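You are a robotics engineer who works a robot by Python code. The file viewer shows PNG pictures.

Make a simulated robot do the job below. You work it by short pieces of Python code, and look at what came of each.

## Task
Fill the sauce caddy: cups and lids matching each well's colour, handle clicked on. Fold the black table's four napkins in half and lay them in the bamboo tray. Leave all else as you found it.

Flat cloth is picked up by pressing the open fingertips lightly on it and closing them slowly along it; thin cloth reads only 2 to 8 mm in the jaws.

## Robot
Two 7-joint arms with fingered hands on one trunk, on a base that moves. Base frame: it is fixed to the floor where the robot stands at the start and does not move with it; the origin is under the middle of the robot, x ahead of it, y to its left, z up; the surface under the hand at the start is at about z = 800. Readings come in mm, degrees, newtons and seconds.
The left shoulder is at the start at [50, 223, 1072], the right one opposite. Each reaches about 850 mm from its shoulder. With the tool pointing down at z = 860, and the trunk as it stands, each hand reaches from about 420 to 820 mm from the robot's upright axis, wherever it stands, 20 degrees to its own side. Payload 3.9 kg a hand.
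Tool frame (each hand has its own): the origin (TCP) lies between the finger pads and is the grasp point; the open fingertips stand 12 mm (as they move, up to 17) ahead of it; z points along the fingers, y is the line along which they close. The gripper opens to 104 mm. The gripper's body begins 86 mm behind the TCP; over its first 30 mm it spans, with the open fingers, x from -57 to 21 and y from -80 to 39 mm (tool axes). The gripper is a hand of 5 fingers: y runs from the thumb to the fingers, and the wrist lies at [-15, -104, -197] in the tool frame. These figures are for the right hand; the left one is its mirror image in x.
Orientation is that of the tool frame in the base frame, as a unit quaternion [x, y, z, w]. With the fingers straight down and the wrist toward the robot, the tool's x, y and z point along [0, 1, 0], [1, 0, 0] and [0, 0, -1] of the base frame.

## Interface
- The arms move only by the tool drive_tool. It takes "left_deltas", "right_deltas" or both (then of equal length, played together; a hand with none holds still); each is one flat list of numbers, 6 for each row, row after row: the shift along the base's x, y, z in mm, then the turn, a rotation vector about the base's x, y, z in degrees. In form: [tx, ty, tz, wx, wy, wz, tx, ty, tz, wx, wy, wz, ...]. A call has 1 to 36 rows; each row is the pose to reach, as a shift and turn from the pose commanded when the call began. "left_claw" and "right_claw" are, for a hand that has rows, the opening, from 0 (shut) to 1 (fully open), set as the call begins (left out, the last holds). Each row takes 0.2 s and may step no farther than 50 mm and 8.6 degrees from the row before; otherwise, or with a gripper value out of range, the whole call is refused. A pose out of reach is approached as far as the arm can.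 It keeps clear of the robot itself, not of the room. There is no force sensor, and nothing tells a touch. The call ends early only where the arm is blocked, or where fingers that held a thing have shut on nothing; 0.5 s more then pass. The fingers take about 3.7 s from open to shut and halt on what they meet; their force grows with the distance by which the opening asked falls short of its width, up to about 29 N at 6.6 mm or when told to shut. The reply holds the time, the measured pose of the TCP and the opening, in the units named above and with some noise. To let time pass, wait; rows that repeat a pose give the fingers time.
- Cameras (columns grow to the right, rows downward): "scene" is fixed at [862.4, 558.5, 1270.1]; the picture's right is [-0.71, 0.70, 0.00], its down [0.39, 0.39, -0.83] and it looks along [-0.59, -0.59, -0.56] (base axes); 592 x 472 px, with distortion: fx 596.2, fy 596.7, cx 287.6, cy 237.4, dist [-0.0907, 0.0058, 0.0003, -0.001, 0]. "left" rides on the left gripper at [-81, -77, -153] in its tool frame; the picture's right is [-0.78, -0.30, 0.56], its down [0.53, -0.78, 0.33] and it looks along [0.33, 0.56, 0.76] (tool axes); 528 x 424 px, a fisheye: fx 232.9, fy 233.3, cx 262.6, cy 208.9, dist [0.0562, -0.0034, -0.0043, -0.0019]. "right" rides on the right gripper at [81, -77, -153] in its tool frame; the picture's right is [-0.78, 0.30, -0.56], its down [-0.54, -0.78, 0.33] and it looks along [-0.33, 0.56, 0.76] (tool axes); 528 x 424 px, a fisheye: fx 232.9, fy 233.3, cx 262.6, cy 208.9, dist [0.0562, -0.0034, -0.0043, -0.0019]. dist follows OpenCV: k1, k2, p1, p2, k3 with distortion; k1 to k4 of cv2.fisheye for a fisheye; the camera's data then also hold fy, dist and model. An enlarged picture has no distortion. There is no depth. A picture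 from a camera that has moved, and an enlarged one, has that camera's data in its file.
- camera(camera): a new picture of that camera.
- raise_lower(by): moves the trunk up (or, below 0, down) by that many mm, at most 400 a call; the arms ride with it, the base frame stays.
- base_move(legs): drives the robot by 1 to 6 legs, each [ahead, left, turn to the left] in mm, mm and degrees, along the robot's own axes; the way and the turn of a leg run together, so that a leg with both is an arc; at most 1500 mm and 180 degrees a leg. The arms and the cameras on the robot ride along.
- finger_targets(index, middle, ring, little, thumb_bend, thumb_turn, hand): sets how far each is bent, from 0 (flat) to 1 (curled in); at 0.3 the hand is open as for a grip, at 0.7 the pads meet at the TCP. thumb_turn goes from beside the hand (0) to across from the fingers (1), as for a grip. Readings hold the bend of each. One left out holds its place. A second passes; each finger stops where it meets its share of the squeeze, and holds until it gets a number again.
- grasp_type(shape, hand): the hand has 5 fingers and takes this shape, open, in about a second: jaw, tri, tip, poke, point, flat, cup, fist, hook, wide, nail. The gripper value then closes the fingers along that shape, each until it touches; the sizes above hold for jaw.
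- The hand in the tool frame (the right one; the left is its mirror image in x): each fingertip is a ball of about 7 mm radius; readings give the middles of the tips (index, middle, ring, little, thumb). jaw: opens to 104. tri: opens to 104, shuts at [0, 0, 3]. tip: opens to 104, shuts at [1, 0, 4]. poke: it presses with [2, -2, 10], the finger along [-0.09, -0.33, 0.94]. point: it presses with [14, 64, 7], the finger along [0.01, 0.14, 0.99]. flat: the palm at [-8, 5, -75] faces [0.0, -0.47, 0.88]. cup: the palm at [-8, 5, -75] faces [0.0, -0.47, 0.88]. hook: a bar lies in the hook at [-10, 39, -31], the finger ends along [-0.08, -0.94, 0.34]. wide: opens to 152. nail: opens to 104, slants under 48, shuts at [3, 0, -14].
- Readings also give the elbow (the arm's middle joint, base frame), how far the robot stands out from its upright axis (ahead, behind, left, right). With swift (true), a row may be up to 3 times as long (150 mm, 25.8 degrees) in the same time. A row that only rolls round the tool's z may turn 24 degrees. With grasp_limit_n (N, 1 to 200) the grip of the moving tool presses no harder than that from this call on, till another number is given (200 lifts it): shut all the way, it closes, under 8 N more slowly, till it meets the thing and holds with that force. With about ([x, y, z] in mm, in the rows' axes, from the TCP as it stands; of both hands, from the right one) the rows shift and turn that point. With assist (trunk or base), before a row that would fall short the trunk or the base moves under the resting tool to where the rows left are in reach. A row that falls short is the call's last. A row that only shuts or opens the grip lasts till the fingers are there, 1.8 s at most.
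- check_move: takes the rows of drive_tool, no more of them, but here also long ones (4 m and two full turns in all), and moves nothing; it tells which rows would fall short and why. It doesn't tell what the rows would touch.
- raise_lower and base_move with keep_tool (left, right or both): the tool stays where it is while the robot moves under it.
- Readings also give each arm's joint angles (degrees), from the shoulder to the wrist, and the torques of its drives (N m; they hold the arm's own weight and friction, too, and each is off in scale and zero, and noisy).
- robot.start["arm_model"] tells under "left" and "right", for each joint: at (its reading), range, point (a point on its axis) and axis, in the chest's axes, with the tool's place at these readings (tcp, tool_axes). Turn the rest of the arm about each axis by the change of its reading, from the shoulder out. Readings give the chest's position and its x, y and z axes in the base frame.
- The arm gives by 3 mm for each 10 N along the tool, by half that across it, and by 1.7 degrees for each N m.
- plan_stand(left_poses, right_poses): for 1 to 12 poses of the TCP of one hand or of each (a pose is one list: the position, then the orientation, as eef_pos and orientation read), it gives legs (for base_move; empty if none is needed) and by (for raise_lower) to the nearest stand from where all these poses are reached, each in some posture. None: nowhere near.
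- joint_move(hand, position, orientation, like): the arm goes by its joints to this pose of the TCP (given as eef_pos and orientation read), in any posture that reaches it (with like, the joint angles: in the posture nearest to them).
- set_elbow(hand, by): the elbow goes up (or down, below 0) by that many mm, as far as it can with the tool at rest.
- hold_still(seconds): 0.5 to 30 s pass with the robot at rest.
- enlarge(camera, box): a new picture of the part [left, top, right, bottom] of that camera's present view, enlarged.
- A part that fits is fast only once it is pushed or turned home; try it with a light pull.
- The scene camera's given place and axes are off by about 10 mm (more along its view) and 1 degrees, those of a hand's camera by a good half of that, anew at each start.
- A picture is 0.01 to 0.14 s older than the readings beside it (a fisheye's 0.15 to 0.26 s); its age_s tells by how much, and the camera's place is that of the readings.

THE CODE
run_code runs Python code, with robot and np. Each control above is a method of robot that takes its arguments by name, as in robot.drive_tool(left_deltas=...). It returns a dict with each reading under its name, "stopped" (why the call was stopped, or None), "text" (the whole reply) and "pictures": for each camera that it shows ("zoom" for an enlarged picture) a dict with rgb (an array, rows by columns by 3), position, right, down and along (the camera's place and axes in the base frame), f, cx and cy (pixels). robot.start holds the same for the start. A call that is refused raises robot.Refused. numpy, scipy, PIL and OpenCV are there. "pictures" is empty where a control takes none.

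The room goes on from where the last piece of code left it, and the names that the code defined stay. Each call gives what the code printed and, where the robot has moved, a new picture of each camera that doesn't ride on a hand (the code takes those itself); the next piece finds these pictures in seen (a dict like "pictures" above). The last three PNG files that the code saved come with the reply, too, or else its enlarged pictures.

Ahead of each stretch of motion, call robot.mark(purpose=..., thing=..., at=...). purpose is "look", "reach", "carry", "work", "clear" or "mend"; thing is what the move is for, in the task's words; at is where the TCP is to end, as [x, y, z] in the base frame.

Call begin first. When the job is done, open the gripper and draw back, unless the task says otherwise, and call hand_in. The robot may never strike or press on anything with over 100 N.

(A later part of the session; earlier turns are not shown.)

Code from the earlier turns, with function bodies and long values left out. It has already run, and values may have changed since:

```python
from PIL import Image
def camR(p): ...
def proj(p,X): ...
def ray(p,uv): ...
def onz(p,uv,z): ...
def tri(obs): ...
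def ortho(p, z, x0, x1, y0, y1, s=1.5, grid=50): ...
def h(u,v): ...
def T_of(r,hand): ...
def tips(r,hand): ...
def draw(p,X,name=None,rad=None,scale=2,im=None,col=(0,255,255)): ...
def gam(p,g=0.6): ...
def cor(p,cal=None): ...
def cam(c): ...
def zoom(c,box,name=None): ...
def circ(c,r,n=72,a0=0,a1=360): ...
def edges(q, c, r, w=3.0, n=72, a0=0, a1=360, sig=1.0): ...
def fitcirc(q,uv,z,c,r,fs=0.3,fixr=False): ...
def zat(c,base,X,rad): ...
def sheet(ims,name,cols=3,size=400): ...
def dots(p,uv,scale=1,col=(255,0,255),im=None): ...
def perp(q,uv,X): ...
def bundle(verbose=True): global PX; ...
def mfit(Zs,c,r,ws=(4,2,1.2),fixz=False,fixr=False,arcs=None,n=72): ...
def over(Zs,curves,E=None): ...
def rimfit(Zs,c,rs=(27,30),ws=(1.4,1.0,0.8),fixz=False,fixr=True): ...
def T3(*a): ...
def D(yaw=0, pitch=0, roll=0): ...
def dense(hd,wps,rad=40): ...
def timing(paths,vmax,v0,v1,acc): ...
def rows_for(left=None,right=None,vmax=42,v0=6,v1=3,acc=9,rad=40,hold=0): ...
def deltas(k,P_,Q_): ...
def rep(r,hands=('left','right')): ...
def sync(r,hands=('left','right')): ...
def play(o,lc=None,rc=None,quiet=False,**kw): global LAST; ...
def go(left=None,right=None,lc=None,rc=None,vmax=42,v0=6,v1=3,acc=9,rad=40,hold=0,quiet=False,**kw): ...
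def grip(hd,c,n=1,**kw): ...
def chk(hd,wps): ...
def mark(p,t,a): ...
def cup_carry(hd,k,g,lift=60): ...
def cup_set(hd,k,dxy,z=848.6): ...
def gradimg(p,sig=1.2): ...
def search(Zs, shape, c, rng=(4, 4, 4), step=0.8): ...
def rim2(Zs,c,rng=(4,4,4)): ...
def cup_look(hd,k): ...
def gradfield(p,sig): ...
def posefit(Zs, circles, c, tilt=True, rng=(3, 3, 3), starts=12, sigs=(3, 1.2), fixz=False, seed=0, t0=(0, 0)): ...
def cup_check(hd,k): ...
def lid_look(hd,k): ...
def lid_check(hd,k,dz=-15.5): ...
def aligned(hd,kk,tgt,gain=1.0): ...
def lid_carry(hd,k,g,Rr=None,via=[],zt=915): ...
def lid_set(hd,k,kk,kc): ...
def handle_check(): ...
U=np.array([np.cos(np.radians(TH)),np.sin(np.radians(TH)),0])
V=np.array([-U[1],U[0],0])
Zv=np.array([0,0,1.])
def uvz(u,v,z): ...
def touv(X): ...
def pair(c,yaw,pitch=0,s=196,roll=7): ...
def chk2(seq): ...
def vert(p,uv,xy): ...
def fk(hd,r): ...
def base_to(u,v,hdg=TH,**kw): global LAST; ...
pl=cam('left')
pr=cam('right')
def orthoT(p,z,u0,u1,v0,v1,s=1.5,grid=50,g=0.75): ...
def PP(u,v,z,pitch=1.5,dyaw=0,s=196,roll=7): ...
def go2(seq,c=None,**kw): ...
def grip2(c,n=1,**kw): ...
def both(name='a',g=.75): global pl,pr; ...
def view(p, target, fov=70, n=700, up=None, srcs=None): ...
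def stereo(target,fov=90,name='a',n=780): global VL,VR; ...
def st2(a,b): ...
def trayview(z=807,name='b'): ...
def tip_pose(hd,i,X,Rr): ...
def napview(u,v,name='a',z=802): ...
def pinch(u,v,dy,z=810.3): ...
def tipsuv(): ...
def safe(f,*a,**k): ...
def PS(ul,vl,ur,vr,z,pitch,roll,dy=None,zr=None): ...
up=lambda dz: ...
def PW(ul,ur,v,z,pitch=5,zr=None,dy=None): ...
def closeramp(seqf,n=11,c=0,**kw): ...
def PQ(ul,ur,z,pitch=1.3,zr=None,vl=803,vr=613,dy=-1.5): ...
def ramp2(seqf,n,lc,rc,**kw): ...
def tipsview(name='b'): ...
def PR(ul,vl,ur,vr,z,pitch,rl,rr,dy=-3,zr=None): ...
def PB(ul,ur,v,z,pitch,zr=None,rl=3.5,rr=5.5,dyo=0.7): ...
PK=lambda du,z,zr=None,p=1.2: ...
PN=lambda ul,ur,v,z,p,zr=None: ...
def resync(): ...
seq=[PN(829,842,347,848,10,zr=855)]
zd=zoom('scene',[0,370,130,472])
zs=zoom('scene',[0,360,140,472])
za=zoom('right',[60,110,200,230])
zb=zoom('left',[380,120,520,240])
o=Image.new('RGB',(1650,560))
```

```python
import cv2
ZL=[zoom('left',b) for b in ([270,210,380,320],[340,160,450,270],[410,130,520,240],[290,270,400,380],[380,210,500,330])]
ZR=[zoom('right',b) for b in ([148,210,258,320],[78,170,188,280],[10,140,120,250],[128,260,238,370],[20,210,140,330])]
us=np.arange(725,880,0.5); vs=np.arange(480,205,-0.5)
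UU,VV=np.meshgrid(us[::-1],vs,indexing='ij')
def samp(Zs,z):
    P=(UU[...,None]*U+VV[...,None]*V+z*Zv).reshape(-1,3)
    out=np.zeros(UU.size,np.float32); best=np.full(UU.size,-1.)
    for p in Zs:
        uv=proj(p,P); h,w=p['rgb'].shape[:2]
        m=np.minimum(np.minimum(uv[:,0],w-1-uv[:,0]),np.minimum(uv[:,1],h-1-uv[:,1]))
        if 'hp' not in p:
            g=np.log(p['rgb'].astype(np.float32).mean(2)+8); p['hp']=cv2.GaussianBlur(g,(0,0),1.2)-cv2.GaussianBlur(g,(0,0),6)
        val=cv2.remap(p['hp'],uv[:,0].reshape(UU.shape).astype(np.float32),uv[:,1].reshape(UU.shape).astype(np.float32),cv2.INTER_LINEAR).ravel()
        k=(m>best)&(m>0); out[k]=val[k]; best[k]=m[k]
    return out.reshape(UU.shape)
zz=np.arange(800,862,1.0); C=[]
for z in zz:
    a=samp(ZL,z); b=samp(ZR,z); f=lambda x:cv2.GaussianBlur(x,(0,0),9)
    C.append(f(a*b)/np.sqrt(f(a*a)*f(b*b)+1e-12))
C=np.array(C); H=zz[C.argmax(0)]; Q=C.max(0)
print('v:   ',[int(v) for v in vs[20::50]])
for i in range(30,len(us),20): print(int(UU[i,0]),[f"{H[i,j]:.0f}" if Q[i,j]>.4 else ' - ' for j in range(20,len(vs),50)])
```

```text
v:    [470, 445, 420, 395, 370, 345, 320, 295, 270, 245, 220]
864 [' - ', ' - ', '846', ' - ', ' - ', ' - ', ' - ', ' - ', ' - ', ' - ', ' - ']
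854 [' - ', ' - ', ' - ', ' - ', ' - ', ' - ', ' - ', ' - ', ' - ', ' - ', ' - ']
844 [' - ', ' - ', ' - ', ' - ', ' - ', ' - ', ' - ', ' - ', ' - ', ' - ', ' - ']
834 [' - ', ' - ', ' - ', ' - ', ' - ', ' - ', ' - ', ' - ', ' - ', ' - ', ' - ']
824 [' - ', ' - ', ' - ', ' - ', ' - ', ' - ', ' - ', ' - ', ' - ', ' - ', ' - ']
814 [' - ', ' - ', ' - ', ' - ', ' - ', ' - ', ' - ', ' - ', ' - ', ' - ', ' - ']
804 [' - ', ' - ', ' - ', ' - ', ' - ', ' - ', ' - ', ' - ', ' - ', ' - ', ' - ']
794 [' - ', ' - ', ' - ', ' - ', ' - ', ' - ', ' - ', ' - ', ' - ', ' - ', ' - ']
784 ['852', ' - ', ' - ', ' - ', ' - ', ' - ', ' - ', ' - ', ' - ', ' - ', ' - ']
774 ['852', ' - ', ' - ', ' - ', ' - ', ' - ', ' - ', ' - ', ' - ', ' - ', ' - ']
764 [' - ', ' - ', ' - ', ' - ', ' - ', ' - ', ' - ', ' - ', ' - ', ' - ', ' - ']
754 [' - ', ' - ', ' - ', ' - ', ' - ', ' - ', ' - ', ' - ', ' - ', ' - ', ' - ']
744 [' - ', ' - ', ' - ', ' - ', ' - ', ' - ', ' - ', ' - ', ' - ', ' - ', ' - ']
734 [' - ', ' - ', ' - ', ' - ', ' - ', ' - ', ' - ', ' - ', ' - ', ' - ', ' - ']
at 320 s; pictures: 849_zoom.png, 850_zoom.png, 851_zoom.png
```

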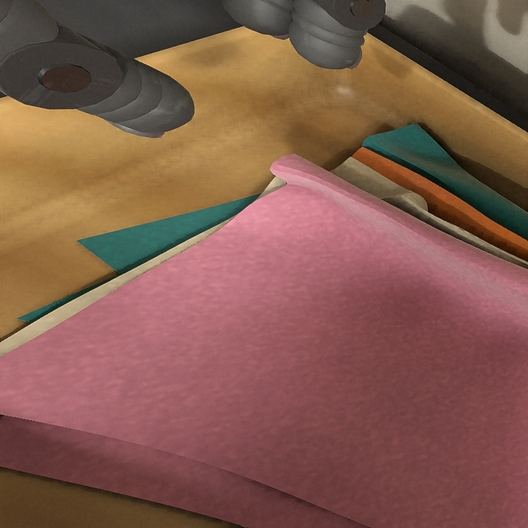

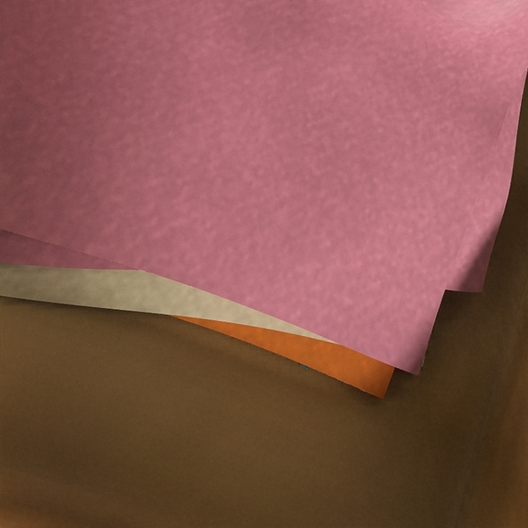

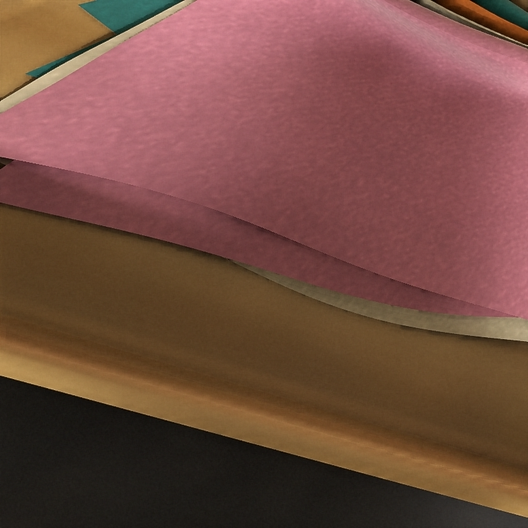

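```python
ZLc=[dict(cor(p),hp=p['hp'],rgb=p['rgb']) for p in ZL]; ZRc=[dict(cor(p),hp=p['hp'],rgb=p['rgb']) for p in ZR]
C=[]
f=lambda x:cv2.GaussianBlur(x,(0,0),9)
for z in zz:
    a=samp(ZLc,z); b=samp(ZRc,z); aa=f(a*a); c=[]
    for sh in (-2,-1,0,1,2):
        b2=np.roll(b,sh,0); c.append(f(a*b2)/np.sqrt(aa*f(b2*b2)+1e-12))
    C.append(np.max(c,0))
C=np.array(C); H=zz[C.argmax(0)]; Q=C.max(0)
print('v:   ',[int(v) for v in vs[40::48]])
for i in range(30,len(us),20): print(int(UU[i,0]),[f"{H[i,j]:.0f}" if Q[i,j]>.4 else ' - ' for j in range(40,len(vs),48)])
im=cv2.applyColorMap(np.clip((H-800)/55*255,0,255).astype(np.uint8),cv2.COLORMAP_JET)[...,::-1].copy(); im[Q<.4]=0
Image.fromarray(im).resize((1100,620)).save('a.png')
```

```text
v:    [460, 436, 412, 388, 364, 340, 316, 292, 268, 244, 220]
864 ['815', '829', '800', '828', '824', '815', '823', '826', '825', '828', '837']
854 ['814', '821', '803', '824', '827', '828', '830', '841', '833', '838', '837']
844 ['807', '823', '813', '826', '831', '839', '842', '848', '830', '841', '845']
834 ['813', '828', '841', '833', '836', '840', '843', '857', '846', '846', '844']
824 ['807', '807', '851', '807', '809', '812', '817', '822', '826', '827', '823']
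814 ['805', '806', '806', '807', '807', '809', '812', '820', '824', '826', '823']
804 ['805', '805', '805', '807', '807', '808', '810', '816', '824', '825', '824']
794 ['805', '805', '805', '806', '807', '808', '809', '813', '820', '825', '823']
784 ['804', '805', '806', '807', '807', '808', '809', '811', '816', '822', '822']
774 ['804', '805', '806', '807', '808', '809', '809', '810', '813', '818', '816']
764 ['803', '804', '805', '807', '807', '809', '809', '810', '812', '814', '815']
754 ['802', '803', '803', '806', '806', '807', '808', '809', '811', '811', '813']
744 ['800', '800', '801', '804', '805', '806', '806', '809', '804', '805', '808']
734 [' - ', '807', '816', '800', '803', '801', '816', '809', '804', '804', '807']
at 320 s; pictures: a.png
```

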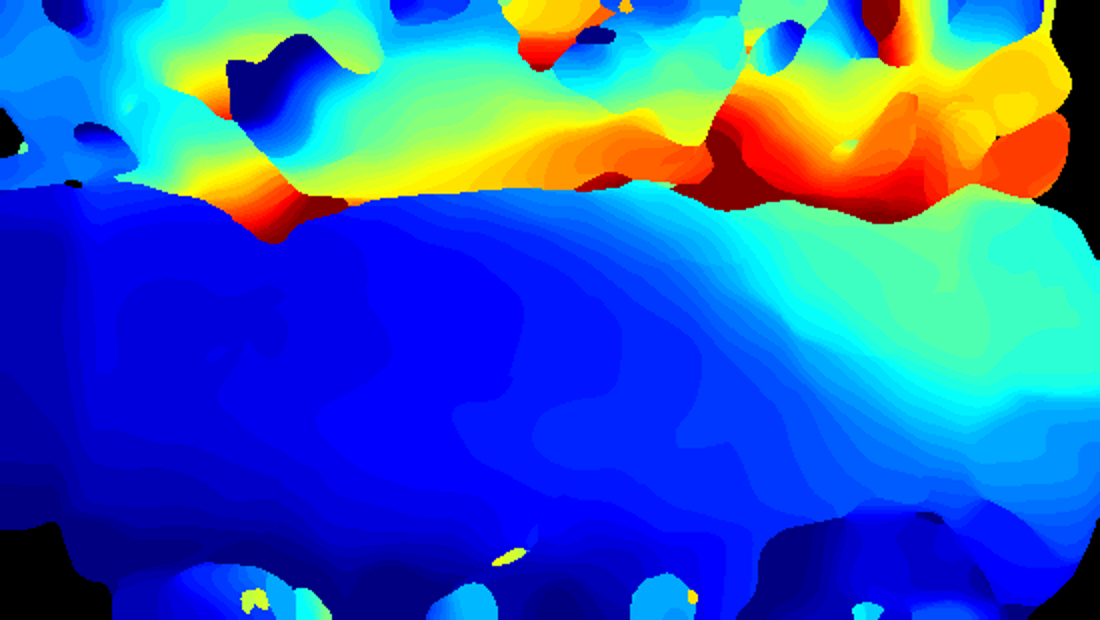

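```python
S2=213.
end=PR(600,640,600,380,1030,12,2,2,0)
mark('clear','napkins in the bamboo tray',end[1][0])
seq=[PR(770,480,772,262,965,9,3.5,4,0),end]
print(chk2(seq))
r=safe(go2,seq,1.0,vmax=30,v0=6,v1=3,acc=6,rad=60,hold=2)
print(r['left_grip_width'],r['right_grip_width'],r['left_elbow'],r['right_elbow'])
both('c')
s=cam('scene'); zc=zoom('scene',[160,190,420,410]); zt=zoom('scene',[0,330,190,472])
tl=view(pr,uvz(798,349,820),48,700,srcs=[zat('right',pr,uvz(798,349,820),190)]) 
o=Image.new('RGB',(1500,1200))
o.paste(Image.fromarray(gam(zc,.85)['rgb']).resize((750,600),Image.LANCZOS),(0,0))
o.paste(Image.fromarray(gam(zt,.85)['rgb']).resize((750,600),Image.LANCZOS),(750,0))
o.paste(Image.fromarray(tl['rgb']).resize((600,600),Image.LANCZOS),(0,600))
tl2=view(pl,uvz(798,349,820),48,700,srcs=[zat('left',pl,uvz(798,349,820),190)])
o.paste(Image.fromarray(tl2['rgb']).resize((600,600),Image.LANCZOS),(750,600))
o.save('a.png')
s0=robot.start['pictures']['scene']
Image.fromarray(np.hstack([s0['rgb'],s['rgb']])).resize((1776,708),Image.LANCZOS).save('b.png')
```

```text
every row is in reach
t 324.5 rows 17
left [ 680.1  554.9 1030.9] err [ 0.7 -0.1  0.9] [-0.1 -0.   0. ] grip 103.0 q [111, 40, -75, 127, 62, -97, 83]
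right [ 645.8  296.9 1030.8] err [ 0.8 -0.4  0.8] [-0.1 -0.1  0.1] grip 101.8 q [111, 52, -74, 130, -115, 92, -105]
103.0 101.8 [566.0, 890.0, 1131.0] [403.0, 19.0, 1122.0]
at 324 s; pictures: scene, c.png, a.png, b.png
```

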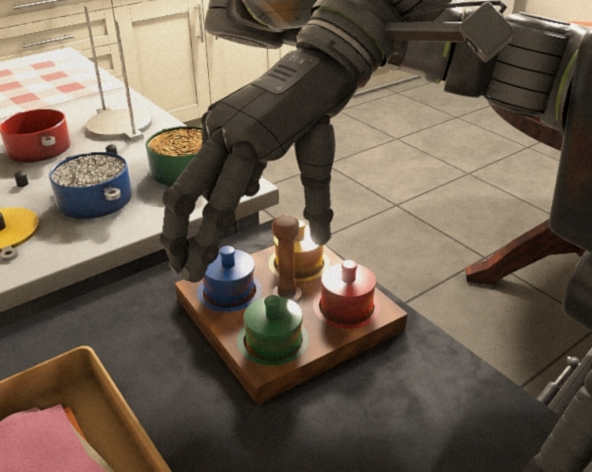

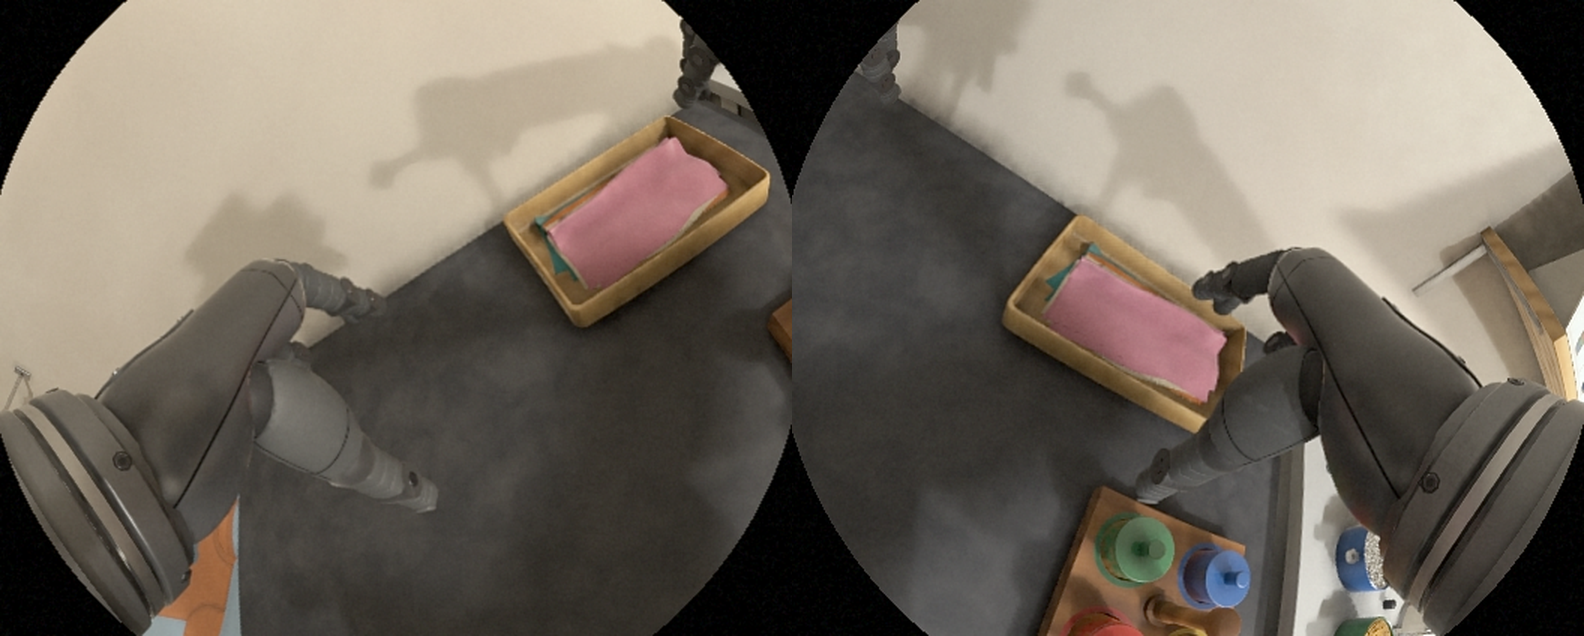

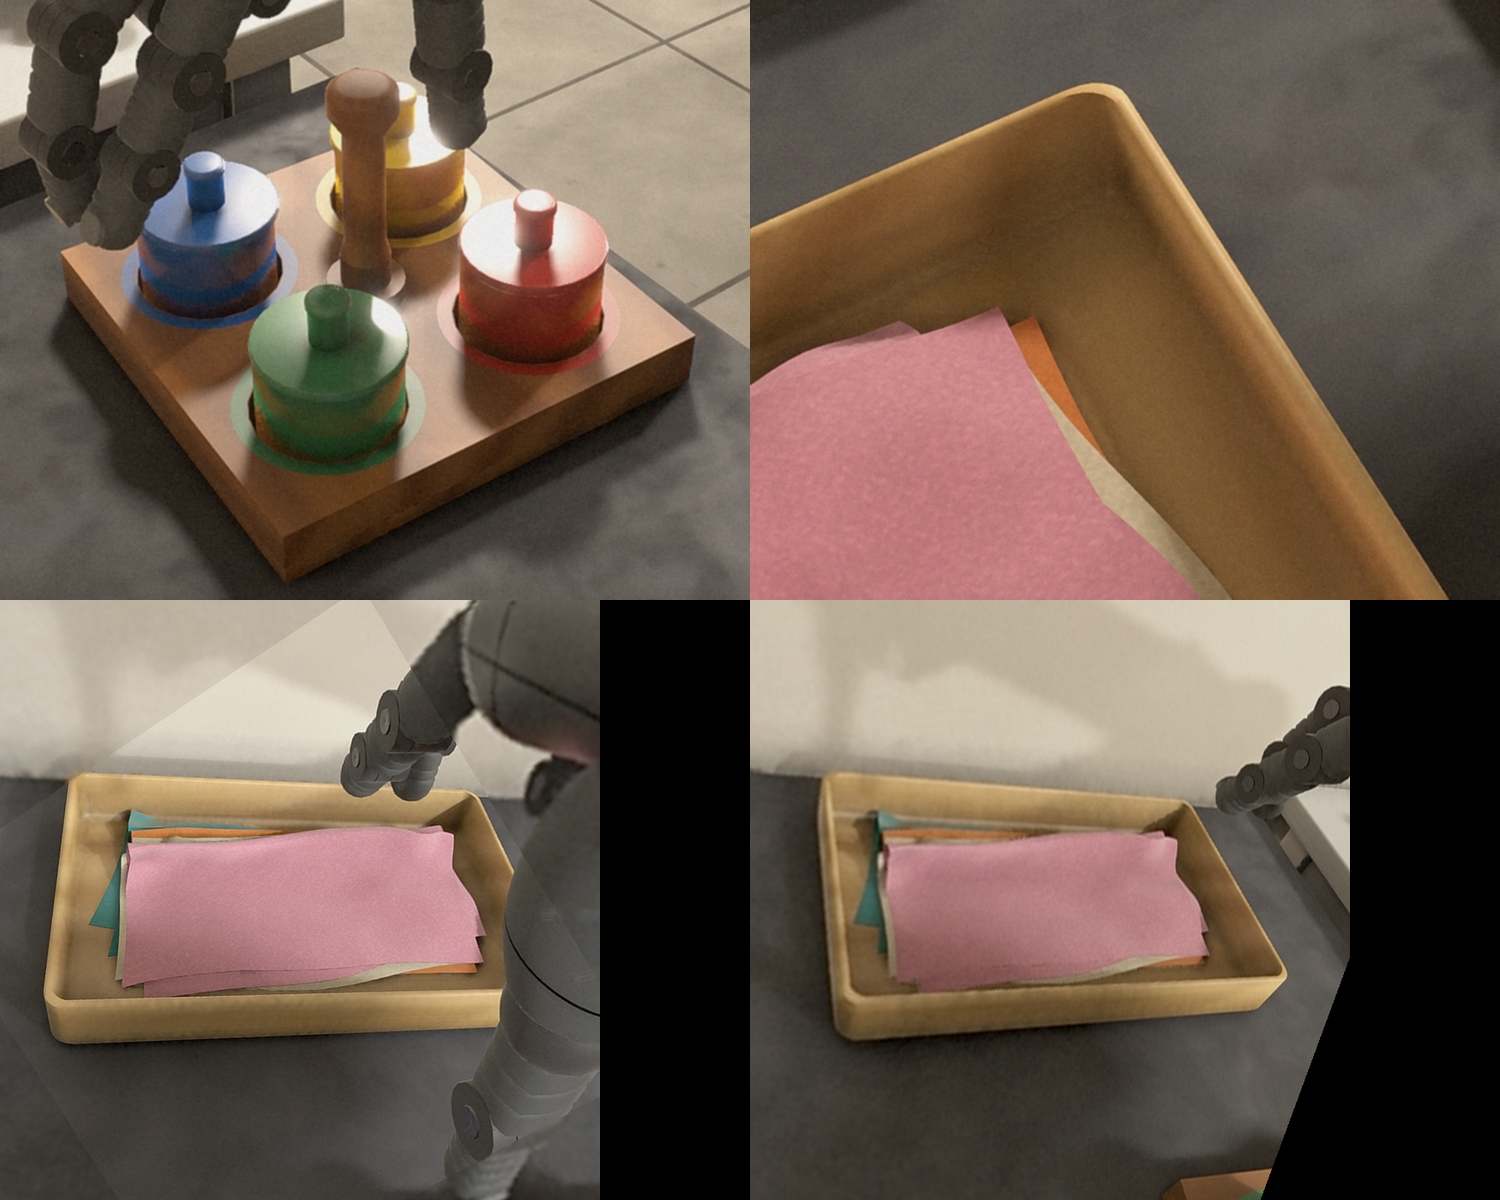

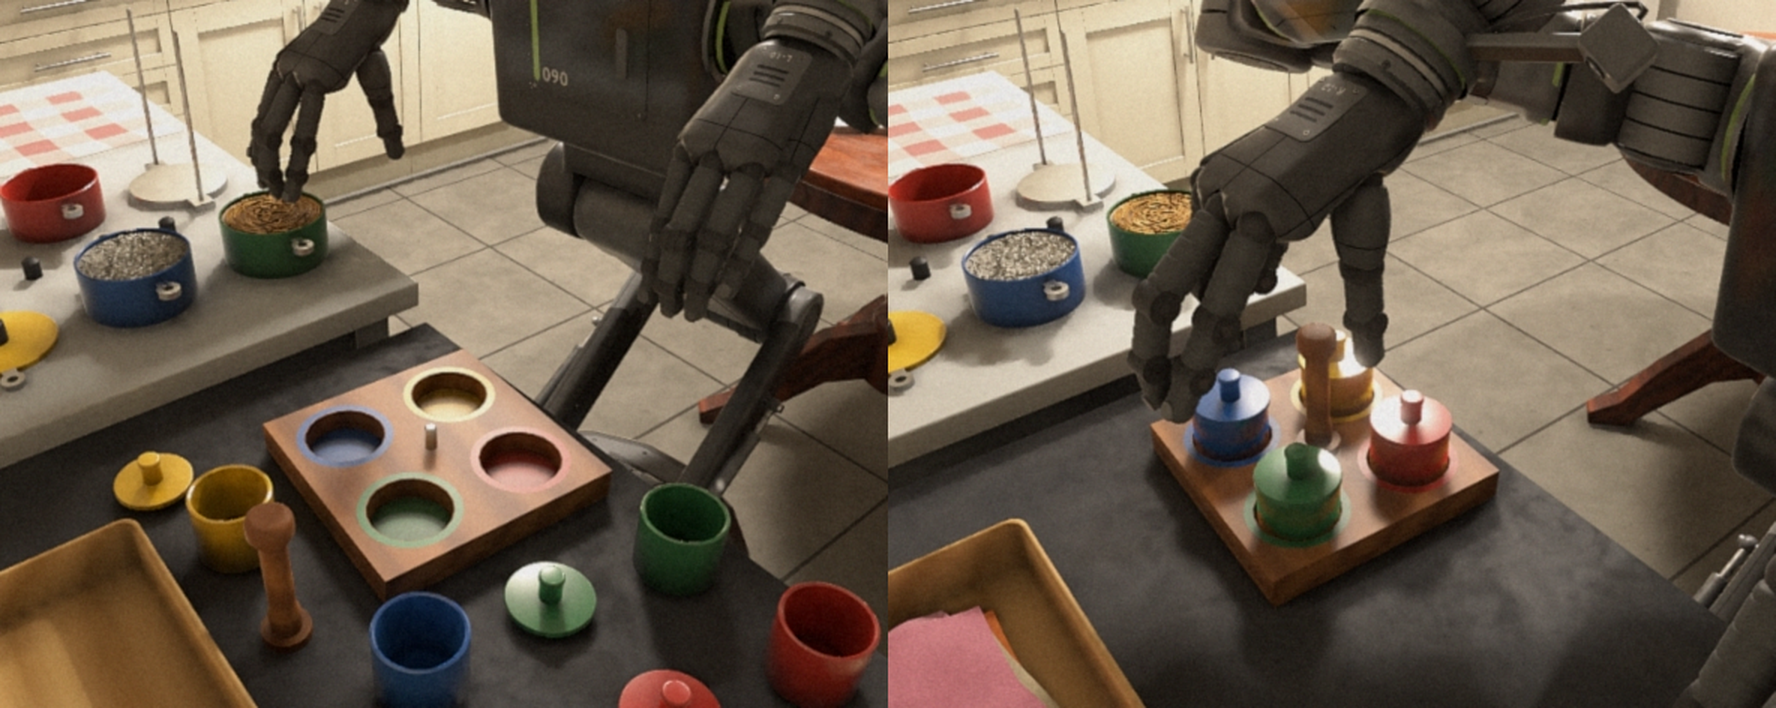

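Request:
hand_in()

```text
Handed in.
```

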